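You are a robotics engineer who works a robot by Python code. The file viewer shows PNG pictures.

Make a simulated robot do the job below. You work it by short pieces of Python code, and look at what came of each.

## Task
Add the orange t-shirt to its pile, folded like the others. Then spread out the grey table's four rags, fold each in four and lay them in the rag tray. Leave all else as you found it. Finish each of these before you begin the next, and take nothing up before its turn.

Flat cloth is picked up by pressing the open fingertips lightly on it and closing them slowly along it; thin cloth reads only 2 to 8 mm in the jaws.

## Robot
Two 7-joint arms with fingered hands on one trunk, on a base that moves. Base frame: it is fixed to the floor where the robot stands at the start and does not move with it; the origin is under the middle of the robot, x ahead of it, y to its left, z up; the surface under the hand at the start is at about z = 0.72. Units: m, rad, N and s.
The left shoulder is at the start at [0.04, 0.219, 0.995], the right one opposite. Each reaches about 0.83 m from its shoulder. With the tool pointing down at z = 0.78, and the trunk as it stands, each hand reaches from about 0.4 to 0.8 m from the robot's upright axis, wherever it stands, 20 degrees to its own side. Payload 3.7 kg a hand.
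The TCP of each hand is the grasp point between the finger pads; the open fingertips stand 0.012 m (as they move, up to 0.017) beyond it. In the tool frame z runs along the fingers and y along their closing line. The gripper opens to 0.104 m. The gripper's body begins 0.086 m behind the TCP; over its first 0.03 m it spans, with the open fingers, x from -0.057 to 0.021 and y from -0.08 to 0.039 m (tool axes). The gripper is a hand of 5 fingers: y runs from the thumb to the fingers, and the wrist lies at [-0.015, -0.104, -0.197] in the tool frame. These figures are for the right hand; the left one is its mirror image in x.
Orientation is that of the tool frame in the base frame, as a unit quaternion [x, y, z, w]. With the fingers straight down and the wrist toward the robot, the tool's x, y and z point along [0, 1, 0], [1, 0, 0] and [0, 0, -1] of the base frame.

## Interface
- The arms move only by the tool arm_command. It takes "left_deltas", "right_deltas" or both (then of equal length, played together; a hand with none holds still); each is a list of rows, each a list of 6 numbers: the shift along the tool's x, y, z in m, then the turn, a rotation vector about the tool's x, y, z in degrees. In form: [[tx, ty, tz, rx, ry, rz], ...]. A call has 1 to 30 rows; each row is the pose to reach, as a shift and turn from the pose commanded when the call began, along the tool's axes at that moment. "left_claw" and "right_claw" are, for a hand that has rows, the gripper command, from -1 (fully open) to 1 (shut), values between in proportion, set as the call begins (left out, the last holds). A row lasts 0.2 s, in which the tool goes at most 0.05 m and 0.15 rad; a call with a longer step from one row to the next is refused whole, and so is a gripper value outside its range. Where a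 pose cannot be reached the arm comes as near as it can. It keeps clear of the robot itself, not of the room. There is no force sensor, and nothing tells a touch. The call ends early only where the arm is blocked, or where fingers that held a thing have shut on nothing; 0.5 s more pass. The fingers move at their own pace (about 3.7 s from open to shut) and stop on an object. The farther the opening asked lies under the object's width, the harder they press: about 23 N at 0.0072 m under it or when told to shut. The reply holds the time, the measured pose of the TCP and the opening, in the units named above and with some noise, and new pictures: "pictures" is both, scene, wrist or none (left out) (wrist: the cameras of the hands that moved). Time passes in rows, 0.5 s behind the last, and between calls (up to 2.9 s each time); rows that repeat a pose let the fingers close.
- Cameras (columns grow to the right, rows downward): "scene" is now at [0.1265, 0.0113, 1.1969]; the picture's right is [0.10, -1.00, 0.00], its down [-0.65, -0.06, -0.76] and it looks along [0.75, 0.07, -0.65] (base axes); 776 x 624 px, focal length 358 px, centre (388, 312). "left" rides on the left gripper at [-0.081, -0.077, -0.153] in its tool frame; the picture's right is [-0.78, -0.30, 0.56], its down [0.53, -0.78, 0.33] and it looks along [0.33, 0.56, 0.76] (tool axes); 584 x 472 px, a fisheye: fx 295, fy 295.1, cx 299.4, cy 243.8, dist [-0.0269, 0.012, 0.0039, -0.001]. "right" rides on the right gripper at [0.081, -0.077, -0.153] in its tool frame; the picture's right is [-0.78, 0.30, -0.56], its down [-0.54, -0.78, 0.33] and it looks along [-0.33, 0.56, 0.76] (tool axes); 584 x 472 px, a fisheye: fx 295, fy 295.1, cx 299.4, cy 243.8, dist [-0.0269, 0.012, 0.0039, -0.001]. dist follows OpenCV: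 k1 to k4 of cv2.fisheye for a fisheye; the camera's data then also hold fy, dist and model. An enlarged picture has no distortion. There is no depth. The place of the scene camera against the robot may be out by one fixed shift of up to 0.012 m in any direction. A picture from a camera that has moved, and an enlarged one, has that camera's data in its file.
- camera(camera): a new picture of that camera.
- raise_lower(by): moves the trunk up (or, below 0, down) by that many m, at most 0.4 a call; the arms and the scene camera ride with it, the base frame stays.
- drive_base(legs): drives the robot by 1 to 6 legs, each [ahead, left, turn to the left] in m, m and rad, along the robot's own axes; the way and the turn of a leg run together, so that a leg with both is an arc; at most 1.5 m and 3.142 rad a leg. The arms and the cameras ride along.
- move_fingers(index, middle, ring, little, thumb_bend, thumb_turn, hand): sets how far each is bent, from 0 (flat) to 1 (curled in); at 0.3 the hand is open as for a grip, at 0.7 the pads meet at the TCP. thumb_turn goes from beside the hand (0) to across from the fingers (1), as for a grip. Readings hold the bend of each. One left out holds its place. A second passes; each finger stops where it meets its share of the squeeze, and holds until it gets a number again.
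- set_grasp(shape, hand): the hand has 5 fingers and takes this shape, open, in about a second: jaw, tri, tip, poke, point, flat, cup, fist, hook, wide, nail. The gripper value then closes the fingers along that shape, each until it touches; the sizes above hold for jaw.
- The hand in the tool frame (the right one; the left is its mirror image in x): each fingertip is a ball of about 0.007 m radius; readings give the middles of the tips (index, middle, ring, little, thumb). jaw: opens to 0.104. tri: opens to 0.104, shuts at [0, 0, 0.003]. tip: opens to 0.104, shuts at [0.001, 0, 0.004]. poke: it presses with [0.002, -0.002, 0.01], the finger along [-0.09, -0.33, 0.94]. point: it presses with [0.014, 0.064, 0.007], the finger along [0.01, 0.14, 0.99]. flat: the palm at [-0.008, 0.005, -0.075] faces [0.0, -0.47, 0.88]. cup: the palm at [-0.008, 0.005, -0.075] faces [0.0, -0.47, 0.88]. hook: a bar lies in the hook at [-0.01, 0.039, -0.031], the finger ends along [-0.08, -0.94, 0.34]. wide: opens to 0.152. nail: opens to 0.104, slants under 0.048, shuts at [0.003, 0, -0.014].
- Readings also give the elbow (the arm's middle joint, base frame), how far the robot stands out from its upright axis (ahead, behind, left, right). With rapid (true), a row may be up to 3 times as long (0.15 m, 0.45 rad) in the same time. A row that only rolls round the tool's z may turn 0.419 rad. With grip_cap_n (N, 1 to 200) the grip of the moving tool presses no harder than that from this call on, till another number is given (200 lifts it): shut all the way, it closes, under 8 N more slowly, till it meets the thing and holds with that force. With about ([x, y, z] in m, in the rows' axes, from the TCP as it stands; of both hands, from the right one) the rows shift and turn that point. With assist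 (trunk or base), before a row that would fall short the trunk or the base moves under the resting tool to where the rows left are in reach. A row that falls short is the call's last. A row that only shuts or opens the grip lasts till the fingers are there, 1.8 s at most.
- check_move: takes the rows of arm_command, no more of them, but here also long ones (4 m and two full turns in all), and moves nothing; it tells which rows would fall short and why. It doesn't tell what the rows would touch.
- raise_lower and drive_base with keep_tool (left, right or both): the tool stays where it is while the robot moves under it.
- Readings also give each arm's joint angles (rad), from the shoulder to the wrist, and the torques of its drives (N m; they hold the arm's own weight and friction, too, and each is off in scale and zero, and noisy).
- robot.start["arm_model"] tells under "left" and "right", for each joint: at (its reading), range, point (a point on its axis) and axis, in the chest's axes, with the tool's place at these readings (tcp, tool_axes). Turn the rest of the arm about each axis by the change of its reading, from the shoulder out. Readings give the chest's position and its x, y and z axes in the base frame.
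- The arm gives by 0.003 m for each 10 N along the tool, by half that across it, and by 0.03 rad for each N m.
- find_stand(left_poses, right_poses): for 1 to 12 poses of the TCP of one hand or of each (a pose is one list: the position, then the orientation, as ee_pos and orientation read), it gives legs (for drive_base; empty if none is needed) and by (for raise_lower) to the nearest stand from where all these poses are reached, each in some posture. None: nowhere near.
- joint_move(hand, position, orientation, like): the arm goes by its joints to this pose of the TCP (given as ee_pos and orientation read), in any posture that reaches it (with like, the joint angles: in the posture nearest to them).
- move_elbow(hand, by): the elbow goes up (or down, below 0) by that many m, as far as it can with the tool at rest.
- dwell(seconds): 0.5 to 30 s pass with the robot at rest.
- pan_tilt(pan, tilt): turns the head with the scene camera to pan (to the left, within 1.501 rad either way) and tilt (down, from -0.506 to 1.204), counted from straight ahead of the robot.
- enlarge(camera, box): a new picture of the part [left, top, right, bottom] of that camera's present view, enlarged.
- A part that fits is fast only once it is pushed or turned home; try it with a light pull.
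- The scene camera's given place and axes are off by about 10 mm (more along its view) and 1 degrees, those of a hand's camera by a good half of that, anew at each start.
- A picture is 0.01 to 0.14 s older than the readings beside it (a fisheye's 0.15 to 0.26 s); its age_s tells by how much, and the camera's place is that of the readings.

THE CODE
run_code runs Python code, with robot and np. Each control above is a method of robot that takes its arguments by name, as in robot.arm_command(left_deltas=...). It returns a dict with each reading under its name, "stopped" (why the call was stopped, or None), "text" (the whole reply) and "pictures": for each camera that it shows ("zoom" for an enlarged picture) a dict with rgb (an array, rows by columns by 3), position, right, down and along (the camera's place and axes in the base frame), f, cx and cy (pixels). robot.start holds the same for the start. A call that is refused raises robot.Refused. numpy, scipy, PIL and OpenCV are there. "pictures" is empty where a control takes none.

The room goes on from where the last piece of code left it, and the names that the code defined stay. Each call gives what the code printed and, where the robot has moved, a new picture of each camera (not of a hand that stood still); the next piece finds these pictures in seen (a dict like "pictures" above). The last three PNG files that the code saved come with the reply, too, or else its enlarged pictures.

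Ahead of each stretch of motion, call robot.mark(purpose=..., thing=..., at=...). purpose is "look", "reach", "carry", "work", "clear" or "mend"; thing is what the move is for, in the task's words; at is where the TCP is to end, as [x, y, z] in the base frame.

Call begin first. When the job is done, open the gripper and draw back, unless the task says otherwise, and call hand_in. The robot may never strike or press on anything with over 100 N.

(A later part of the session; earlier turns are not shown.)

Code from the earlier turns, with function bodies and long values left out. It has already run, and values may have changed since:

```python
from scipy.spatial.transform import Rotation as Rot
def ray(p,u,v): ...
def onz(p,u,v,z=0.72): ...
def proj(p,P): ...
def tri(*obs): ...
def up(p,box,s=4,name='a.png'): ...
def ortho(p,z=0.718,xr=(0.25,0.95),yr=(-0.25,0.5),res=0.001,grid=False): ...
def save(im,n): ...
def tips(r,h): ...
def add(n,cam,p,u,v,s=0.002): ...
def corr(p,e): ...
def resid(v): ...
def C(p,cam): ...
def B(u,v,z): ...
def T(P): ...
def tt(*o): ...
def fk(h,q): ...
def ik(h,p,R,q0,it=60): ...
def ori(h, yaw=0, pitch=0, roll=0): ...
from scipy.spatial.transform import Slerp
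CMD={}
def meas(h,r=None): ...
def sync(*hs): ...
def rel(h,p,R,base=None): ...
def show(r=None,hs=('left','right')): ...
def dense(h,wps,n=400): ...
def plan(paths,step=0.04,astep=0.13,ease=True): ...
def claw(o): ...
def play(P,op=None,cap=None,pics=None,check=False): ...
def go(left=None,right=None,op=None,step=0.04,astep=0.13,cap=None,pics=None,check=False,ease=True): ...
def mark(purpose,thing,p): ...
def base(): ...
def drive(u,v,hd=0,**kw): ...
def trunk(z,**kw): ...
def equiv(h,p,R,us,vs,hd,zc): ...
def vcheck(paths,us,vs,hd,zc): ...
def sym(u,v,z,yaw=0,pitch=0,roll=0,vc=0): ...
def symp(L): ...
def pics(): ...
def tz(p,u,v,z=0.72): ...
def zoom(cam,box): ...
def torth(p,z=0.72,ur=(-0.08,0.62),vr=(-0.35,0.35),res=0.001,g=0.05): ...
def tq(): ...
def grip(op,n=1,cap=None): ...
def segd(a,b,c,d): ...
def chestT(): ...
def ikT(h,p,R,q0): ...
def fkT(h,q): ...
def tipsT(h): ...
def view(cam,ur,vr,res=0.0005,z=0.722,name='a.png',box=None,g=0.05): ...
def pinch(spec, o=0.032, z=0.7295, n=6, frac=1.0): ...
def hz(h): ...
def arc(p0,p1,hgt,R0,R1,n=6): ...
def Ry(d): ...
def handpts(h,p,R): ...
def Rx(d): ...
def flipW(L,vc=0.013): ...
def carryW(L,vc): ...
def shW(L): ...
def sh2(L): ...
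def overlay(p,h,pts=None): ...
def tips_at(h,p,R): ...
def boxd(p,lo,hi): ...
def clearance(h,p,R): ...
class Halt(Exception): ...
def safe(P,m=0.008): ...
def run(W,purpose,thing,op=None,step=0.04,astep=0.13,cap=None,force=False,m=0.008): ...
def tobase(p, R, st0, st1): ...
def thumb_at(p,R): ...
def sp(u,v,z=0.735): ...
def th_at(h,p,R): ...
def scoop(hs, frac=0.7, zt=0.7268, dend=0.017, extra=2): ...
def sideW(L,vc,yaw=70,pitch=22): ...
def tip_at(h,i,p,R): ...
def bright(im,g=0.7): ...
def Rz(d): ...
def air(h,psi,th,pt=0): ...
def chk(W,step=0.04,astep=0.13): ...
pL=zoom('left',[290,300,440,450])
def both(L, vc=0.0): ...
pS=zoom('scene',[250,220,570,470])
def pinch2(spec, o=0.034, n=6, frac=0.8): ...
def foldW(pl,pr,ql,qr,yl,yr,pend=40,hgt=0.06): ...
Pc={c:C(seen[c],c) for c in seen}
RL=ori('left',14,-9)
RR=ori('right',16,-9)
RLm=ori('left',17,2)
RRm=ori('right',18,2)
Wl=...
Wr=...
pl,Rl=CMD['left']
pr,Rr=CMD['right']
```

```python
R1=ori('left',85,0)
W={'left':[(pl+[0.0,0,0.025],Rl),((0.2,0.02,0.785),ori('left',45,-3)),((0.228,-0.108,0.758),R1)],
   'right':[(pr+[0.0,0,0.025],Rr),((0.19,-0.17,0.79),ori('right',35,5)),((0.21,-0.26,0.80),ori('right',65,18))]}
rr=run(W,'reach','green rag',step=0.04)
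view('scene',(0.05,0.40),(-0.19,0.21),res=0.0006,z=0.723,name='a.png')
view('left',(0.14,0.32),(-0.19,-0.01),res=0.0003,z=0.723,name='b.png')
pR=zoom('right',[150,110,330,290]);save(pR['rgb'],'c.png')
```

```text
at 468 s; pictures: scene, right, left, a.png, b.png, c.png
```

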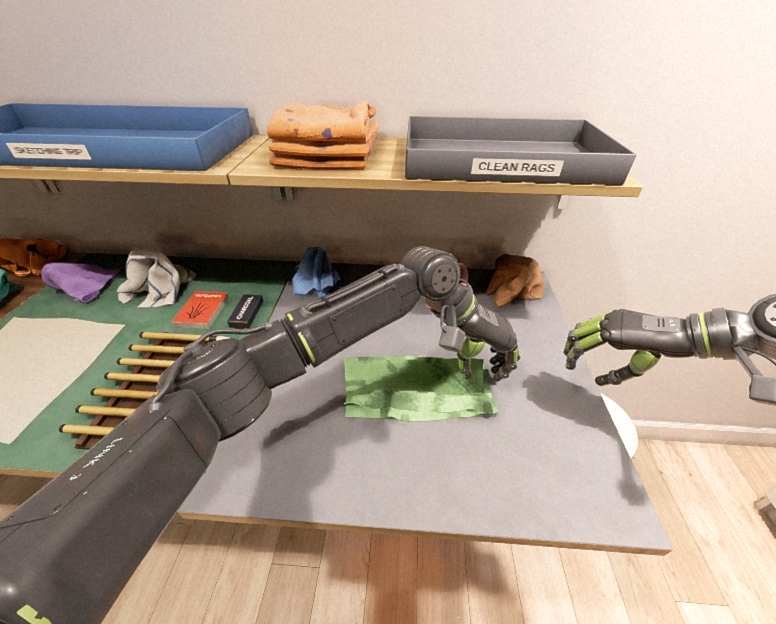

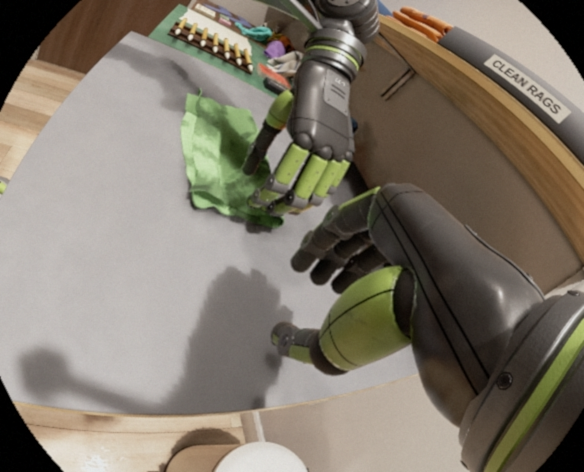

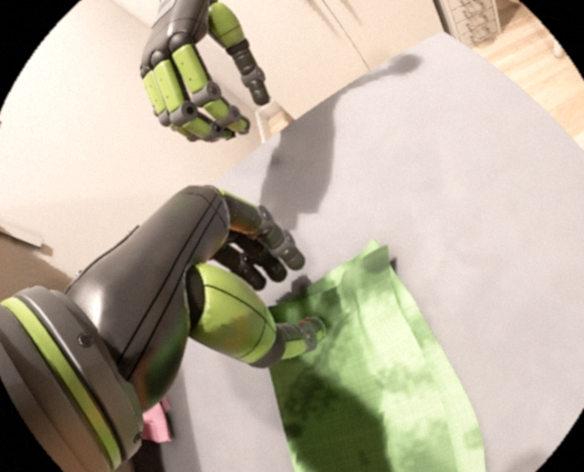

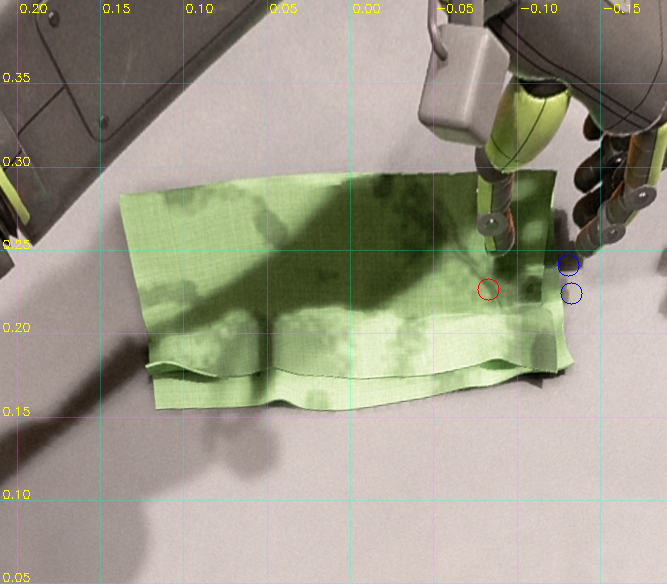

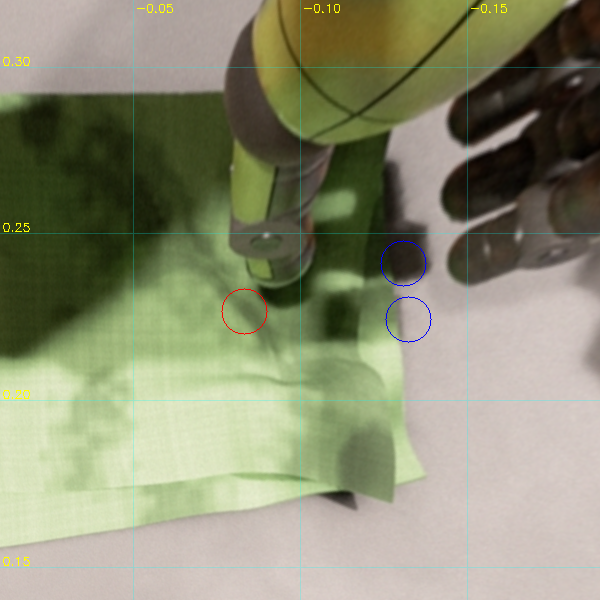

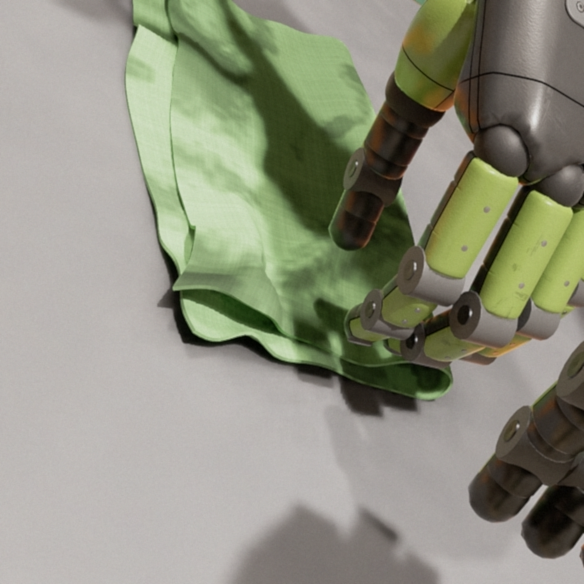

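```python
R1=ori('left',86,-3)
mark('reach','green rag',(0.231,-0.10,0.73))
rr=pinch2({'left':(0.231,-0.114,0.7303,R1,-1)},frac=0.85)
pl,Rl=CMD['left']
rr=run({'left':[(pl+[0,0.004,0.03],ori('left',86,5))]},'work','green rag',step=0.015)
print(np.array(rr['left_fingertips'])[[0,1,4],1])
save(zoom('left',[230,170,460,400])['rgb'],'b.png')
save(zoom('right',[160,120,310,270])['rgb'],'c.png')
```

```text
{'left': array([ 0.1, -0.5,  0.2])}
left [ 0.23   -0.0996  0.7303] y idx/mid/thumb [ 0.0055  0.0025 -0.0073]
[ 0.0036 -0.0036 -0.0048]
at 472 s; pictures: scene, left, b.png, c.png
```

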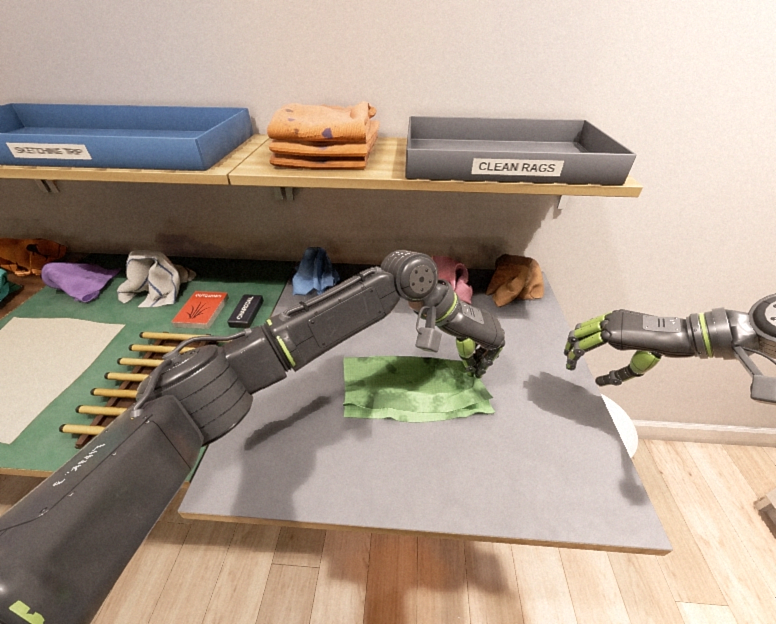

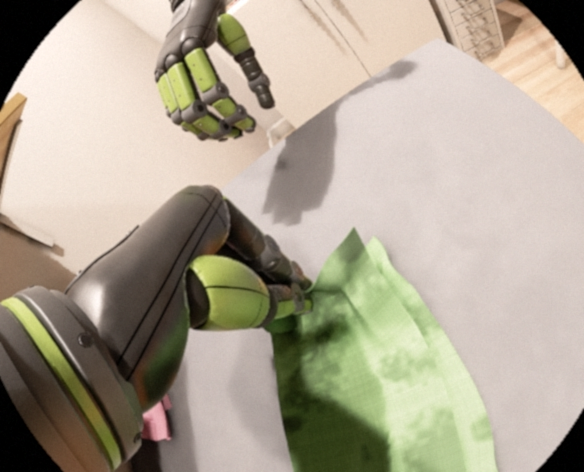

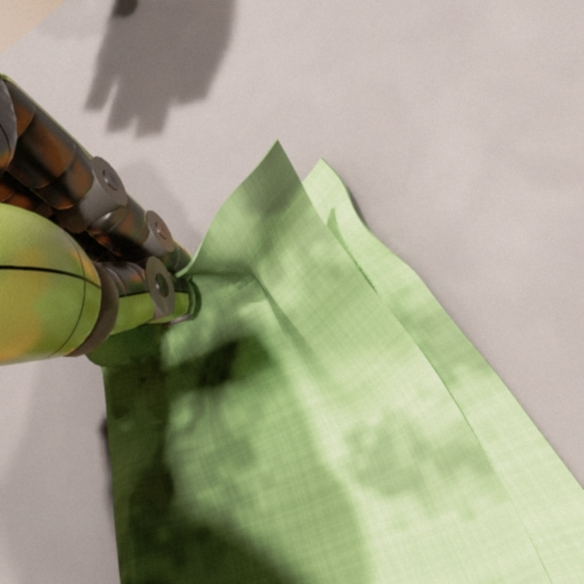

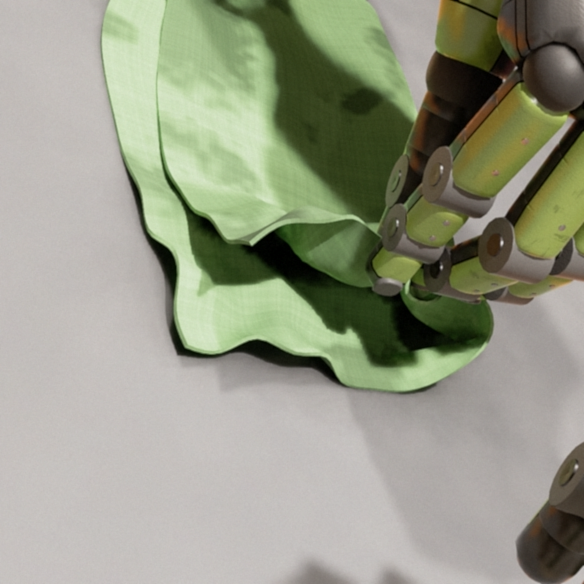

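```python
pR=zoom('right',[160,120,310,270])
for q,z in [((185,348),0.724),((222,352),0.722),((255,339),0.729),((295,354),0.725),((325,358),0.728),((342,384),0.721),((400,391),0.721),((440,381),0.725),((490,335),0.73)]: print(q,tz(pR,*q,z))
print(tipsT('left'))
```

```text
(185, 348) [ 0.1776 -0.1255  0.724 ]
(222, 352) [ 0.1895 -0.1203  0.722 ]
(255, 339) [ 0.1965 -0.1182  0.729 ]
(295, 354) [ 0.2118 -0.1145  0.725 ]
(325, 358) [ 0.2204 -0.1152  0.728 ]
(342, 384) [ 0.2302 -0.1165  0.721 ]
(400, 391) [ 0.253 -0.111  0.721]
(440, 381) [ 0.2682 -0.104   0.725 ]
(490, 335) [ 0.2935 -0.075   0.73  ]
[[ 0.226  -0.0998  0.7565]
 [ 0.2411 -0.0915  0.757 ]
 [ 0.2572 -0.094   0.7602]
 [ 0.273  -0.0933  0.7715]
 [ 0.2292 -0.0913  0.7547]]
at 472 s; pictures: 910_zoom.png
```

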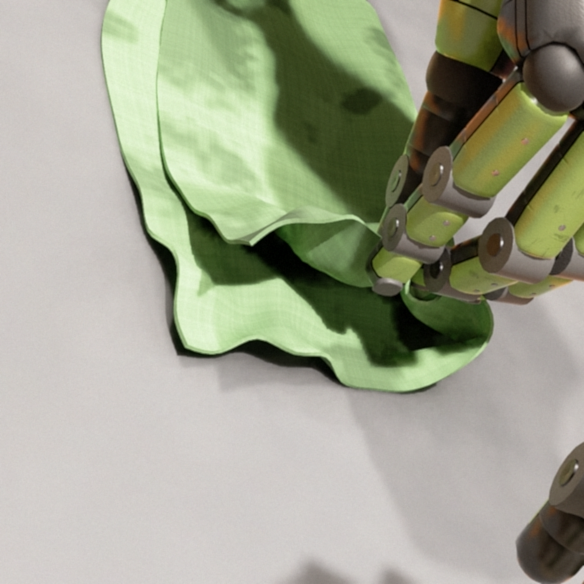

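```python
pl,Rl=CMD['left']
R1=ori('left',86,-3)
mark('mend','green rag',(0.207,-0.10,0.73))
P={'left':[(pl+[0,-0.003,-0.008],Rl),(pl+[0,-0.006,-0.014],Rl)]}
rr=play(P)
p=CMD['left'][0];sl=Slerp([0,1],Rot.from_matrix([Rl,R1]))
P={'left':[(p+np.array([0,-0.002*(i+1),0.0008*(i+1)]),sl((i+1)/10).as_matrix()) for i in range(6)]}
P['left']+=[(np.array([0.222,-0.112,0.752]),R1),(np.array([0.211,-0.107,0.751]),R1),(np.array([0.207,-0.105,0.749]),R1)]
rr=play(P,{'left':0.038})
view('left',(0.14,0.32),(-0.19,-0.01),res=0.0003,z=0.723,name='b.png')
pR=zoom('right',[160,120,310,270]);save(pR['rgb'],'c.png')
```

```text
at 476 s; pictures: scene, left, b.png, c.png
```

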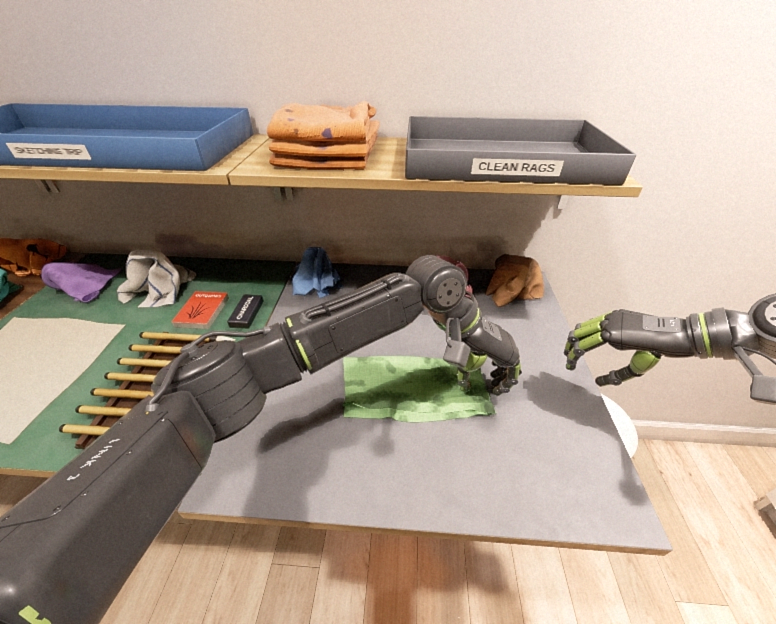

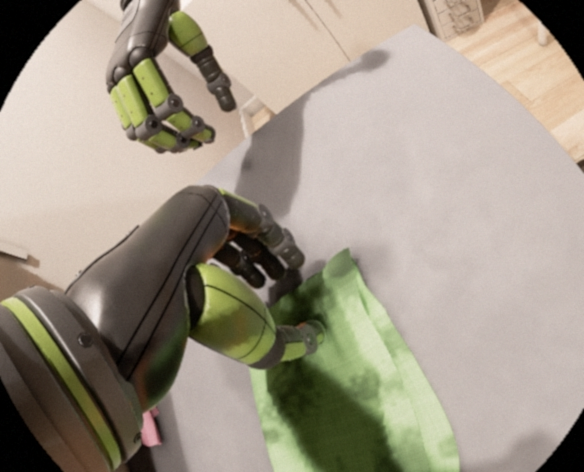

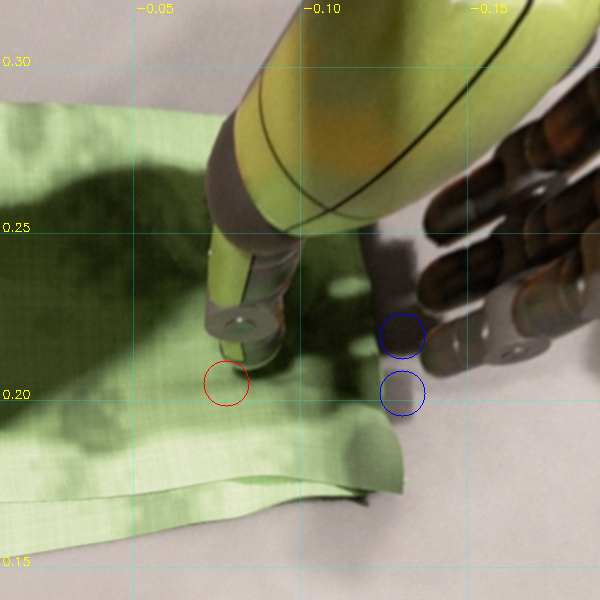

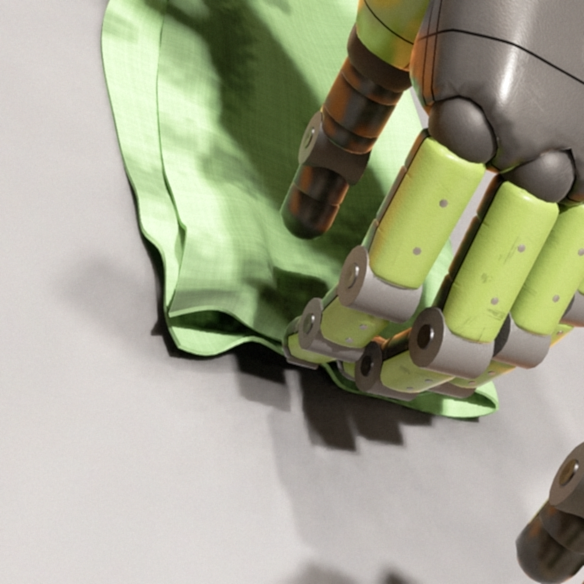

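```python
R1=ori('left',86,-13)
W={'left':[(tip_at('left',0,p,R1),R1) for p in [(0.199,-0.134,0.733),(0.199,-0.132,0.7245),(0.199,-0.121,0.7243),(0.199,-0.110,0.7243)]]}
rr=run(W,'mend','green rag',step=0.009)
print(tipsT('left'),np.round((meas('left')[0]-CMD['left'][0])*1000,1))
save(zoom('left',[230,200,400,370])['rgb'],'b.png')
pR=zoom('right',[170,160,290,280]);save(pR['rgb'],'c.png')
```

```text
[[ 0.1988 -0.1107  0.7254]
 [ 0.2159 -0.1107  0.7259]
 [ 0.2321 -0.1112  0.7284]
 [ 0.2475 -0.1141  0.74  ]
 [ 0.2018 -0.0594  0.7385]] [-0.2 -0.7  1.1]
at 477 s; pictures: scene, left, b.png, c.png
```

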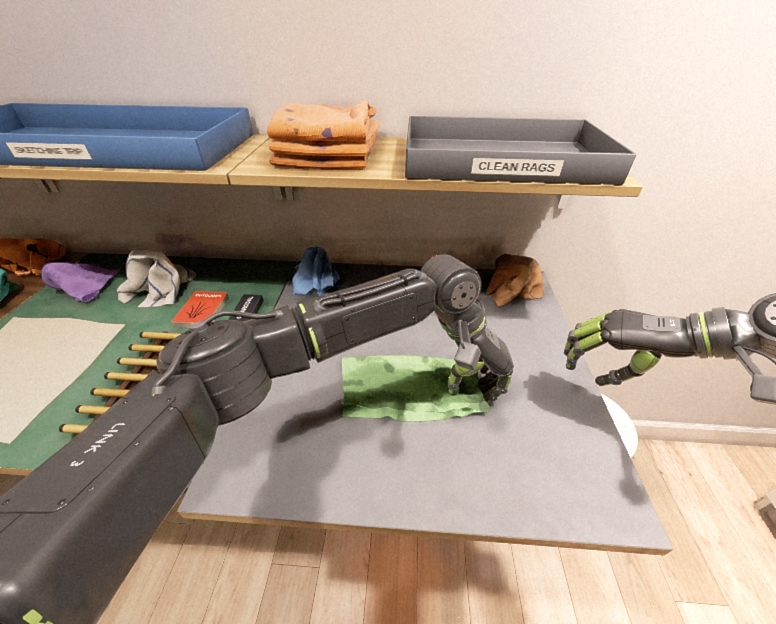

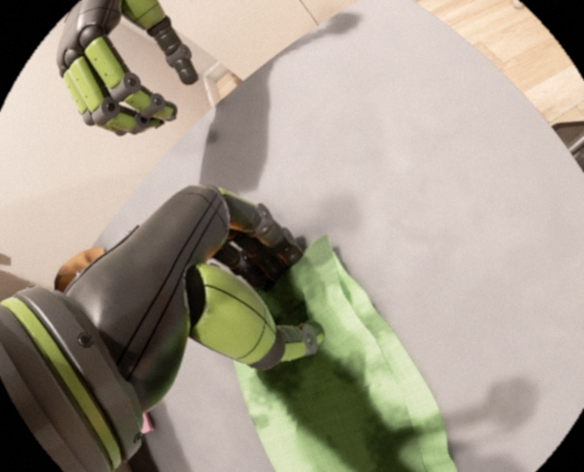

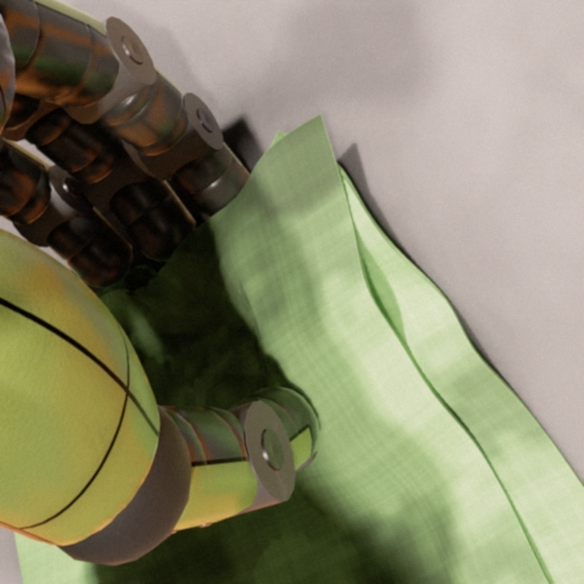

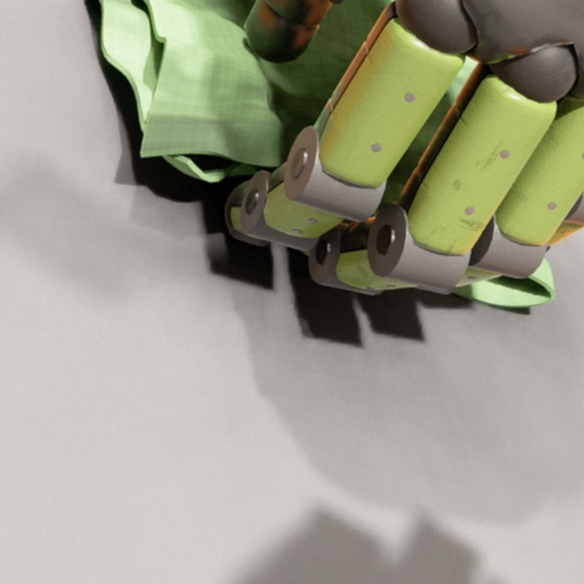

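```python
def scoopF(h,frac=0.3,zf=0.7243,dend=0.017,extra=1):
    # fingers slide on the table, thumb comes down
    d0=float(np.linalg.norm(tipsT(h)[0]-tipsT(h)[4]));n=int(np.ceil((d0-dend)/0.0056))
    p,R=CMD[h];y=R[:,1];yh=np.array([y[0],y[1],0]);P=[]
    for i in range(n+extra):
        d=max(dend,d0-0.0056*(i+1));q=p-yh*frac*(d0-d)/2;q[2]=zf-d/2*y[2]-0.004*R[2,2];P.append((q,R))
    rr=play({h:P},{h:0},cap=15);print(h,np.round(CMD[h][0],4),np.array(rr[h+'_fingertips'])[[0,1,4],1]);return rr
mark('mend','green rag',(0.2,-0.08,0.73))
rr=scoopF('left',frac=0.2)
pl,Rl=CMD['left']
rr=run({'left':[(pl+[0,0.004,0.03],ori('left',86,-2))]},'work','green rag',step=0.015)
print(np.array(rr['left_fingertips'])[[0,1,4],1])
save(zoom('left',[230,170,460,400])['rgb'],'b.png')
save(zoom('right',[160,120,310,270])['rgb'],'c.png')
```

```text
left [ 0.2034 -0.0823  0.7301] [ 0.0042  0.0034 -0.0058]
[ 0.0031  0.003  -0.0062]
at 482 s; pictures: scene, left, b.png, c.png
```

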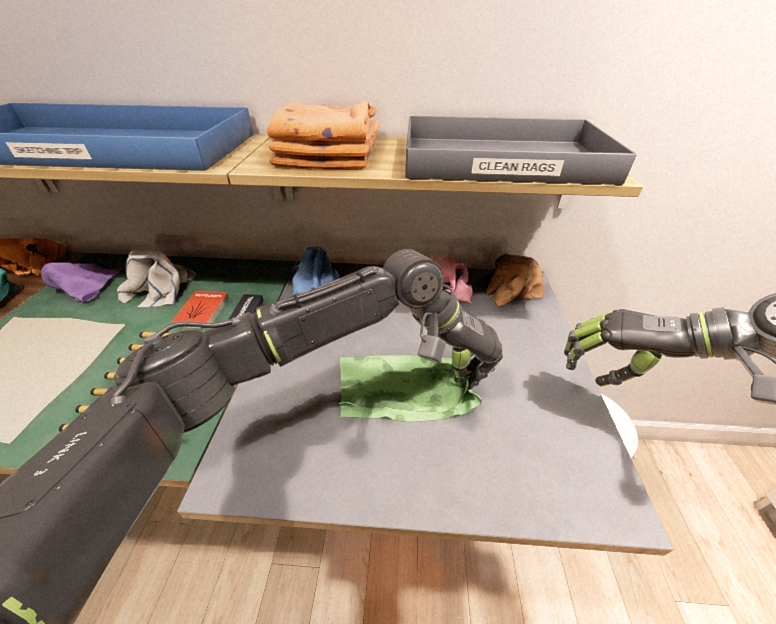

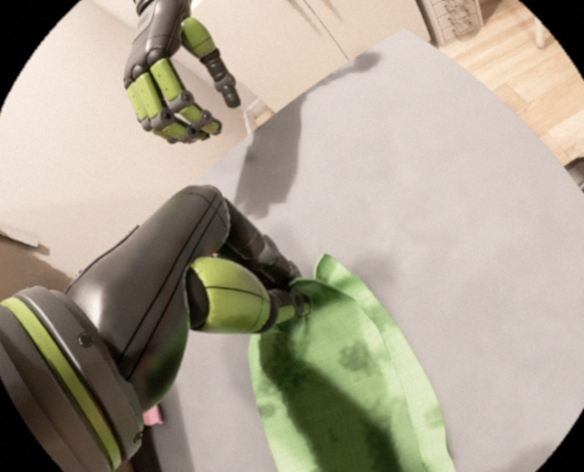

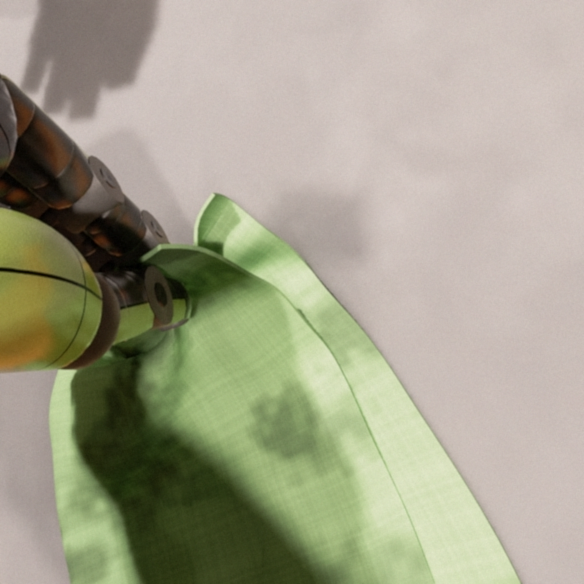

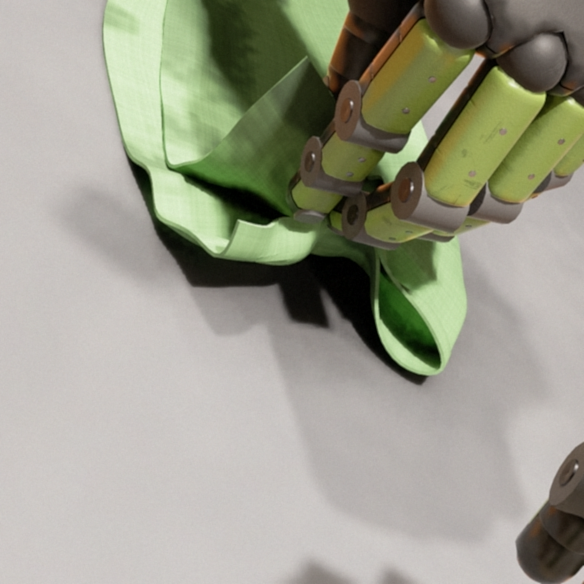

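```python
pl,Rl=CMD['left']
W={'left':[((0.202,-0.06,0.785),ori('left',87,8)),((0.198,-0.01,0.81),ori('left',88,22)),((0.193,0.045,0.80),ori('left',90,36)),((0.19,0.085,0.77),ori('left',90,47)),((0.189,0.098,0.75),ori('left',90,52))]}
rr=run(W,'work','green rag',step=0.025)
print(np.array(rr['left_fingertips'])[[0,1,4],1]);show()
view('scene',(0.08,0.36),(-0.08,0.2),res=0.0004,z=0.726,name='a.png')
save(zoom('left',[230,170,460,400])['rgb'],'b.png')
save(zoom('right',[150,60,290,200])['rgb'],'c.png')
```

```text
CLEARANCE left table 0.007 row 8
Traceback (most recent call last):
  File "code198", line 3, in <module>
    rr=run(W,'work','green rag',step=0.025)
  File "code92", line 27, in run
    if not safe(P,m): raise Halt('clearance')
                      ^^^^^^^^^^^^^^^^^^^^^^^
Halt: clearance
at 482 s; pictures: none, as the robot has not moved
```

```python
W={'left':[((0.202,-0.06,0.785),ori('left',87,8)),((0.198,-0.01,0.81),ori('left',88,22)),((0.193,0.045,0.80),ori('left',90,35)),((0.19,0.085,0.772),ori('left',90,43)),((0.189,0.098,0.754),ori('left',90,45))]}
print(handpts('left',*W['left'][-1])[1:])
rr=run(W,'work','green rag',step=0.025)
print(np.array(rr['left_fingertips'])[[0,1,4],1]);show()
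view('scene',(0.08,0.36),(-0.08,0.2),res=0.0004,z=0.726,name='a.png')
save(zoom('left',[230,170,460,400])['rgb'],'b.png')
save(zoom('right',[150,60,290,200])['rgb'],'c.png')
```

```text
(array([0.204 , 0.3108, 0.8198]), array([0.108 , 0.2606, 0.8077]))
[ 0.0031  0.0031 -0.0073]
left p [0.1887 0.0987 0.7537] err [-0.3  0.7 -0.3] ang 0.3 open 0.0 q [0.656, 0.62, -0.681, 1.356, 2.246, -1.189, -1.471] elb [-0.0752  0.4104  0.8201]
right p [ 0.2101 -0.2607  0.8002] err [ 0.1 -0.7  0.2] ang 0.3 open 0.0336 q [1.133, 1.196, -1.197, 1.562, 2.236, -0.935, -1.1] elb [-0.1267 -0.4906  0.971 ]
t 484.2 stopped None chest [-0.2886  0.0163  1.0206]
at 484 s; pictures: scene, left, a.png, b.png, c.png
```

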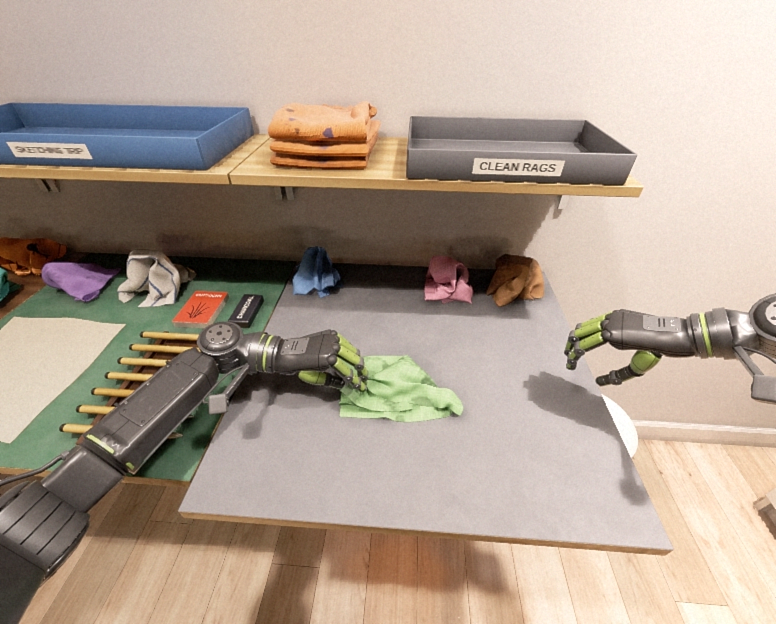

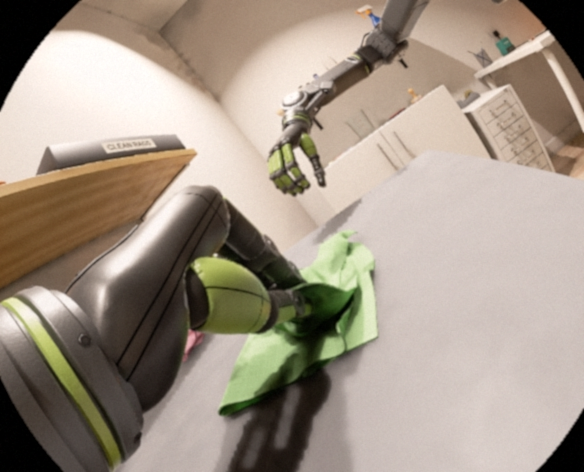

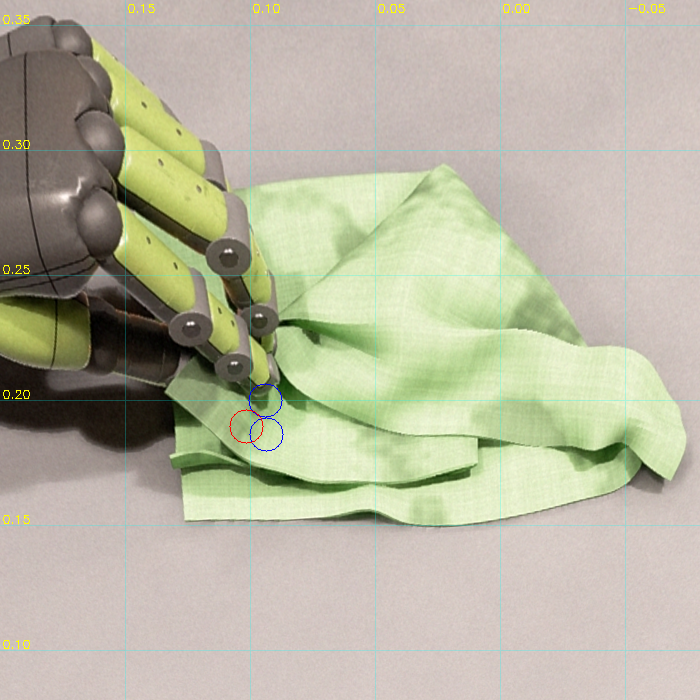

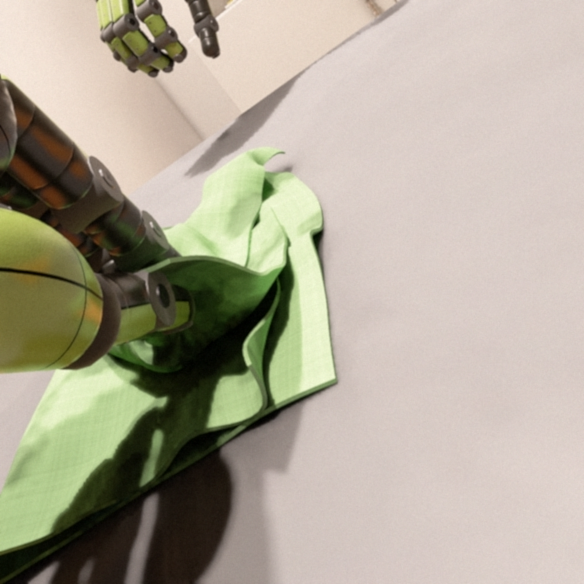

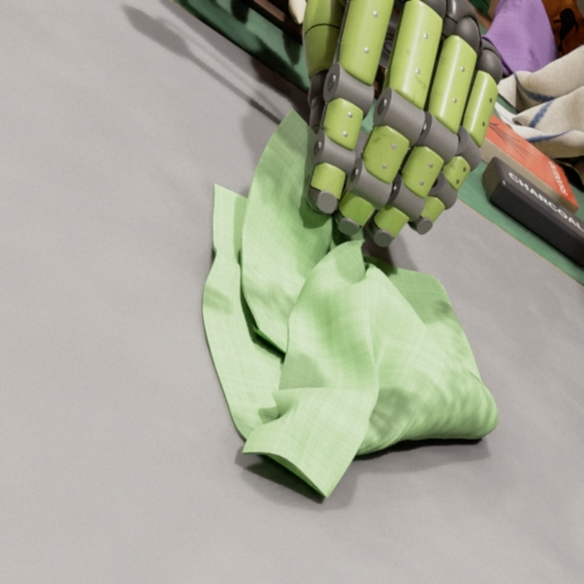

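```python
W={'left':[((0.19,0.08,0.775),ori('left',90,40)),((0.193,0.04,0.80),ori('left',90,30)),((0.198,-0.02,0.80),ori('left',88,16)),((0.2,-0.07,0.775),ori('left',87,4)),((0.2,-0.097,0.748),ori('left',86,-6))]}
rr=run(W,'mend','green rag',step=0.025)
view('scene',(0.08,0.36),(-0.18,0.2),res=0.0005,z=0.726,name='a.png')
save(zoom('left',[200,170,460,430])['rgb'],'b.png')
save(zoom('right',[150,80,320,250])['rgb'],'c.png')
```

```text
at 487 s; pictures: scene, left, a.png, b.png, c.png
```

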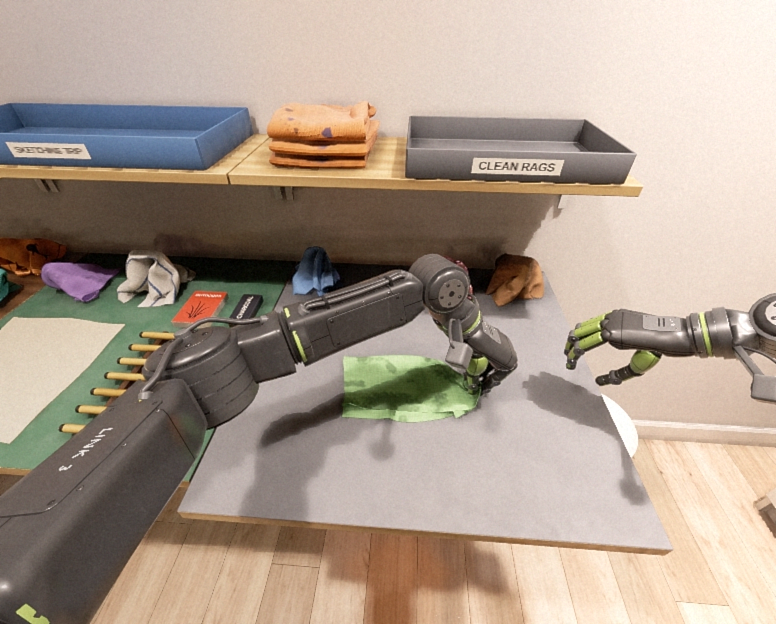

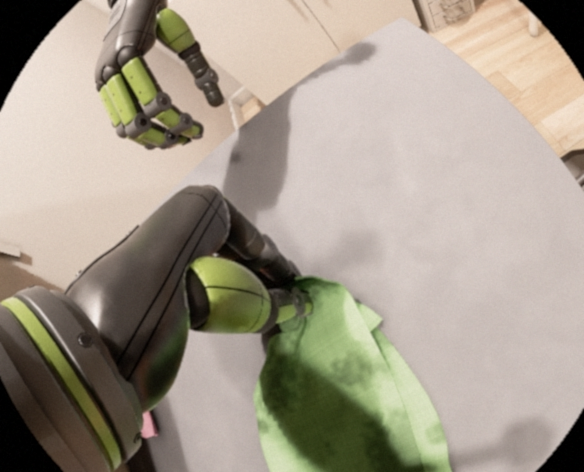

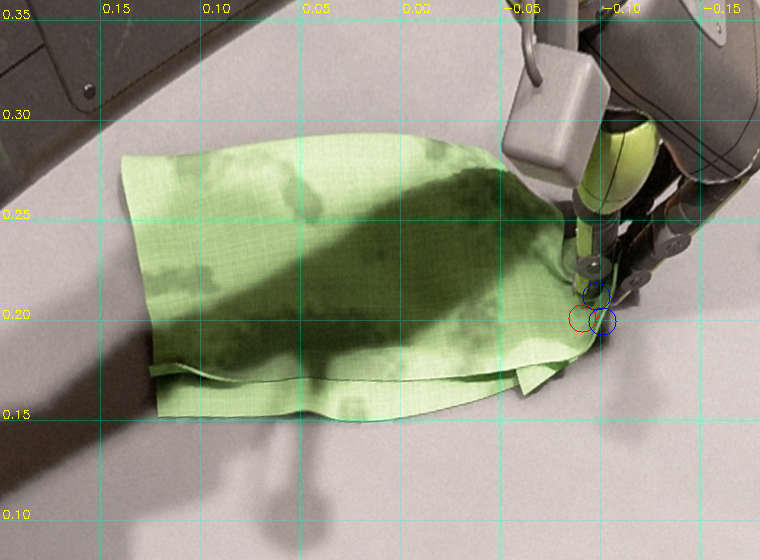

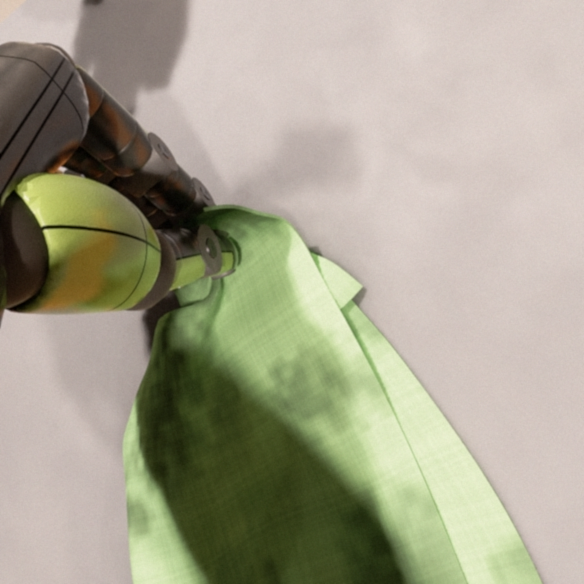

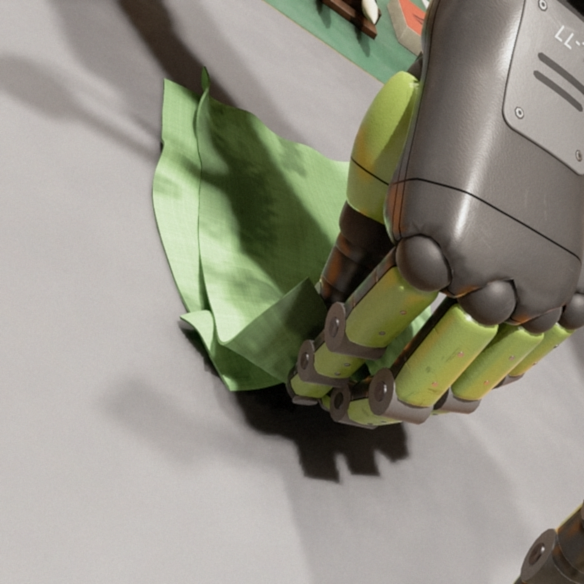

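```python
W={'left':[((0.2,-0.07,0.82),ori('left',80,5)),((0.21,0.0,0.94),air('left',-40,22,12)),((0.21,0.05,1.07),air('left',-5,35,12))],
   'right':[((0.21,-0.25,0.82),ori('right',62,20)),((0.2,-0.21,0.86),air('right',-20,50,12)),((0.19,-0.13,0.895),air('right',10,78,0))]}
chk(W)
rr=run(W,'mend','green rag',op={'right':0.03},step=0.04)
show()
```

```text
16 True every row is in reach | left 
left p [0.2098 0.0501 1.0696] err [-0.2  0.1 -0.4] ang 0.3 open 0.0 q [1.585, 0.625, -0.939, 1.941, 1.147, -1.407, 1.435] elb [0.0177 0.4078 1.0371]
right p [ 0.1909 -0.1303  0.8952] err [ 0.9 -0.3  0.2] ang 0.5 open 0.031 q [1.199, 1.302, -1.51, 2.117, 2.503, 0.105, 0.29] elb [-0.1546 -0.5027  0.985 ]
t 490.4 stopped None chest [-0.2889  0.0163  1.0207]
at 490 s; pictures: scene, right, left
```

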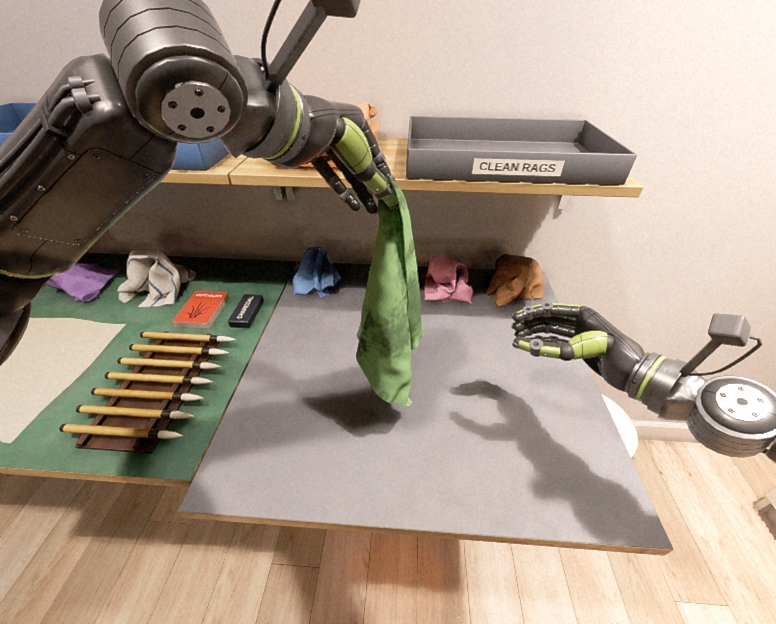

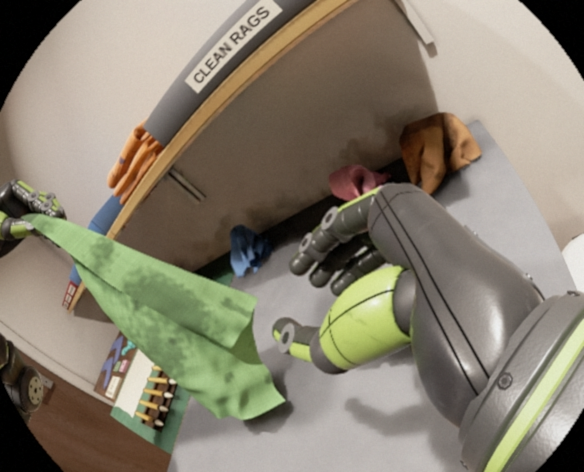

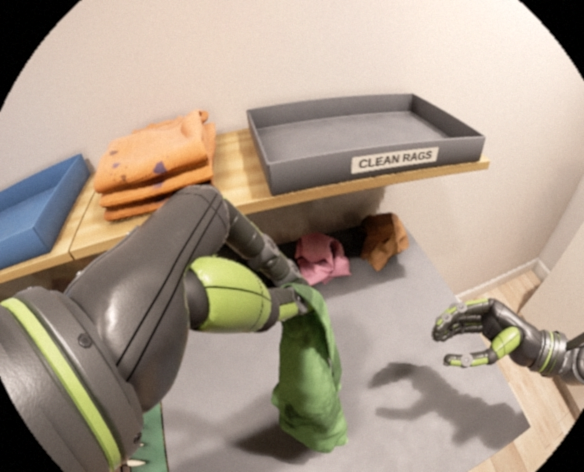

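```python
def tri3(bs=(290,170,510,430),bl=(200,230,440,470),br=(20,220,320,470)):
    global pS,pL,pR
    pS=zoom('scene',list(bs));save(bright(pS['rgb'],0.85),'a.png')
    pL=zoom('left',list(bl));save(bright(pL['rgb'],0.85),'b.png')
    pR=zoom('right',list(br));save(bright(pR['rgb'],0.85),'c.png')
tri3()
```

```text
at 494 s; pictures: a.png, b.png, c.png
```

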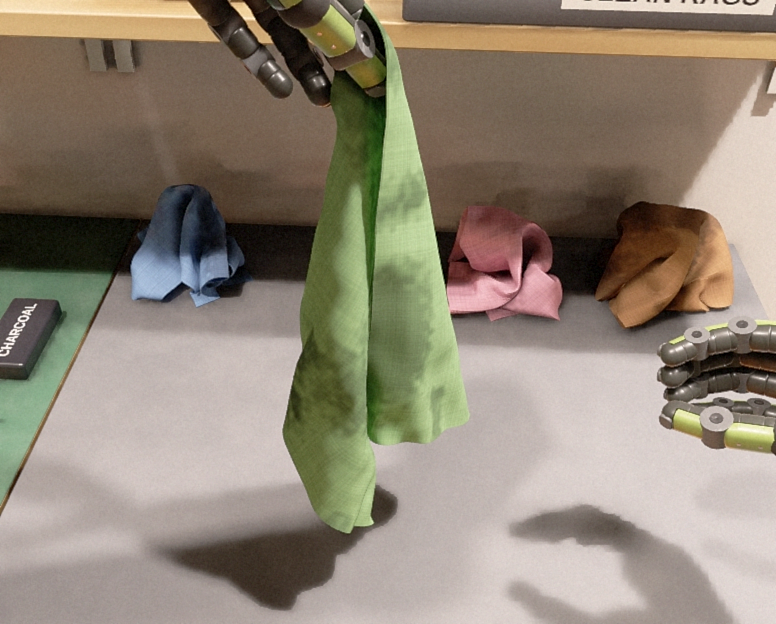

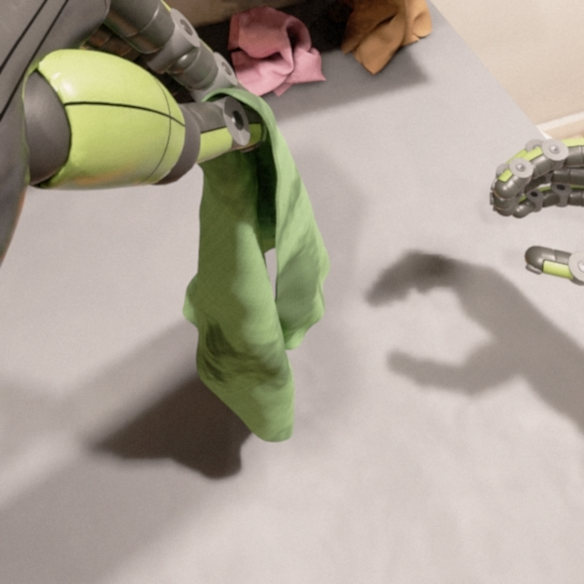

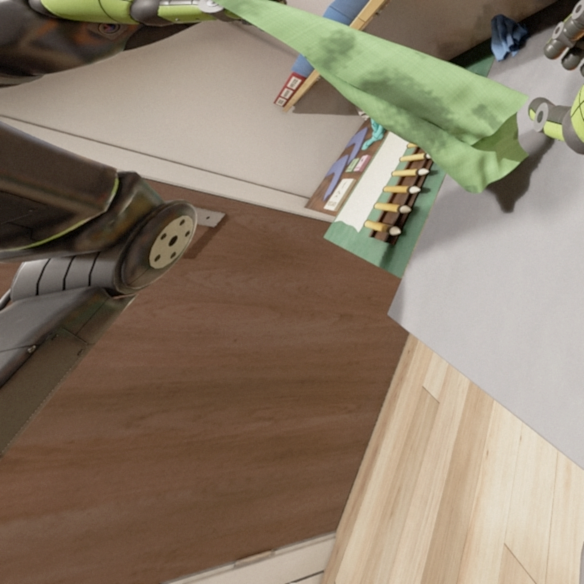

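```python
tri3((350,280,460,420),(260,320,380,440),(150,260,310,430))
```

```text
at 498 s; pictures: a.png, b.png, c.png
```

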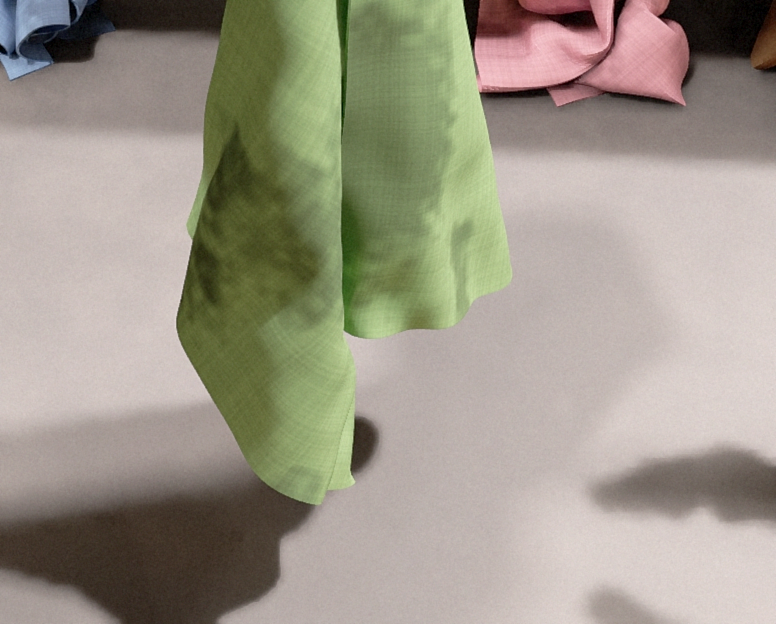

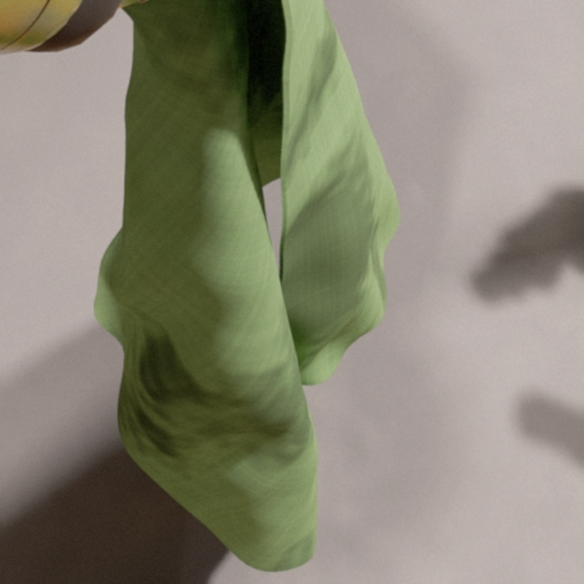

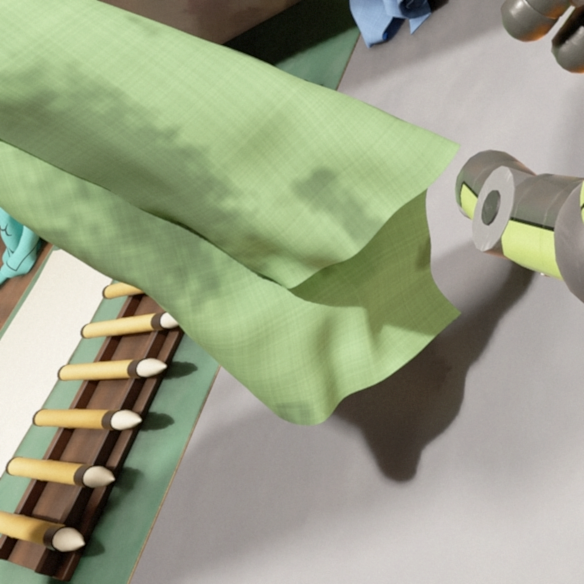

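```python
print('tip',tt((pS,355,483),(pR,459,314)))
print('front fold bottom',tt((pS,320,504),(pR,318,425),(pL,280,570)))
print('flap corner',tt((pS,345,332),(pR,291,289)),'flap far',tt((pS,511,285),(pR,459,147),(pL,399,225)))
print('kink',tt((pS,351,470),(pR,432,275)),tt((pS,355,372),(pR,427,190)))
```

```text
tip (array([0.2005, 0.0364, 0.7529]), array([0.0051, 0.0051]))
front fold bottom (array([0.1449, 0.0518, 0.8033]), array([0.0065, 0.0013, 0.007 ]))
flap corner (array([0.1839, 0.04  , 0.8435]), array([0.0008, 0.0008])) flap far (array([ 0.2322, -0.017 ,  0.8227]), array([0.0006, 0.0106, 0.0101]))
kink (array([0.2056, 0.039 , 0.7667]), array([0.0131, 0.0131])) (array([0.2398, 0.0386, 0.7829]), array([0.0137, 0.0137]))
at 498 s; pictures: none, as the robot has not moved
```

```python
mark('mend','green rag',(0.21,0.05,1.155))
trunk(1.105)
RA=air('right',35,85);g=np.array([0.228,0.03,0.862])
W={'left':[((0.23,0.045,1.158),air('left',25,40,12))],'right':[(g-RA[:,2]*0.085,RA)]}
chk(W)
rr=run(W,'mend','green rag',step=0.03)
show()
```

```text
trunk [0.0264, 0.1728, 1.1046] None
5 True every row is in reach | left 
left p [0.2298 0.0451 1.1588] err [-0.2  0.1  0.8] ang 0.5 open 0.0 q [1.688, 0.449, -1.079, 1.965, 0.82, -1.772, 2.014] elb [0.041  0.3572 1.1479]
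right p [ 0.1781 -0.039   0.8695] err [-1.4  0.4  0.1] ang 0.3 open 0.031 q [0.876, 0.815, -1.682, 2.133, 2.356, 1.114, 0.173] elb [-0.0737 -0.42    0.9539]
t 501.2 stopped None chest [-0.2882  0.0168  1.1042]
at 501 s; pictures: scene, right, left
```

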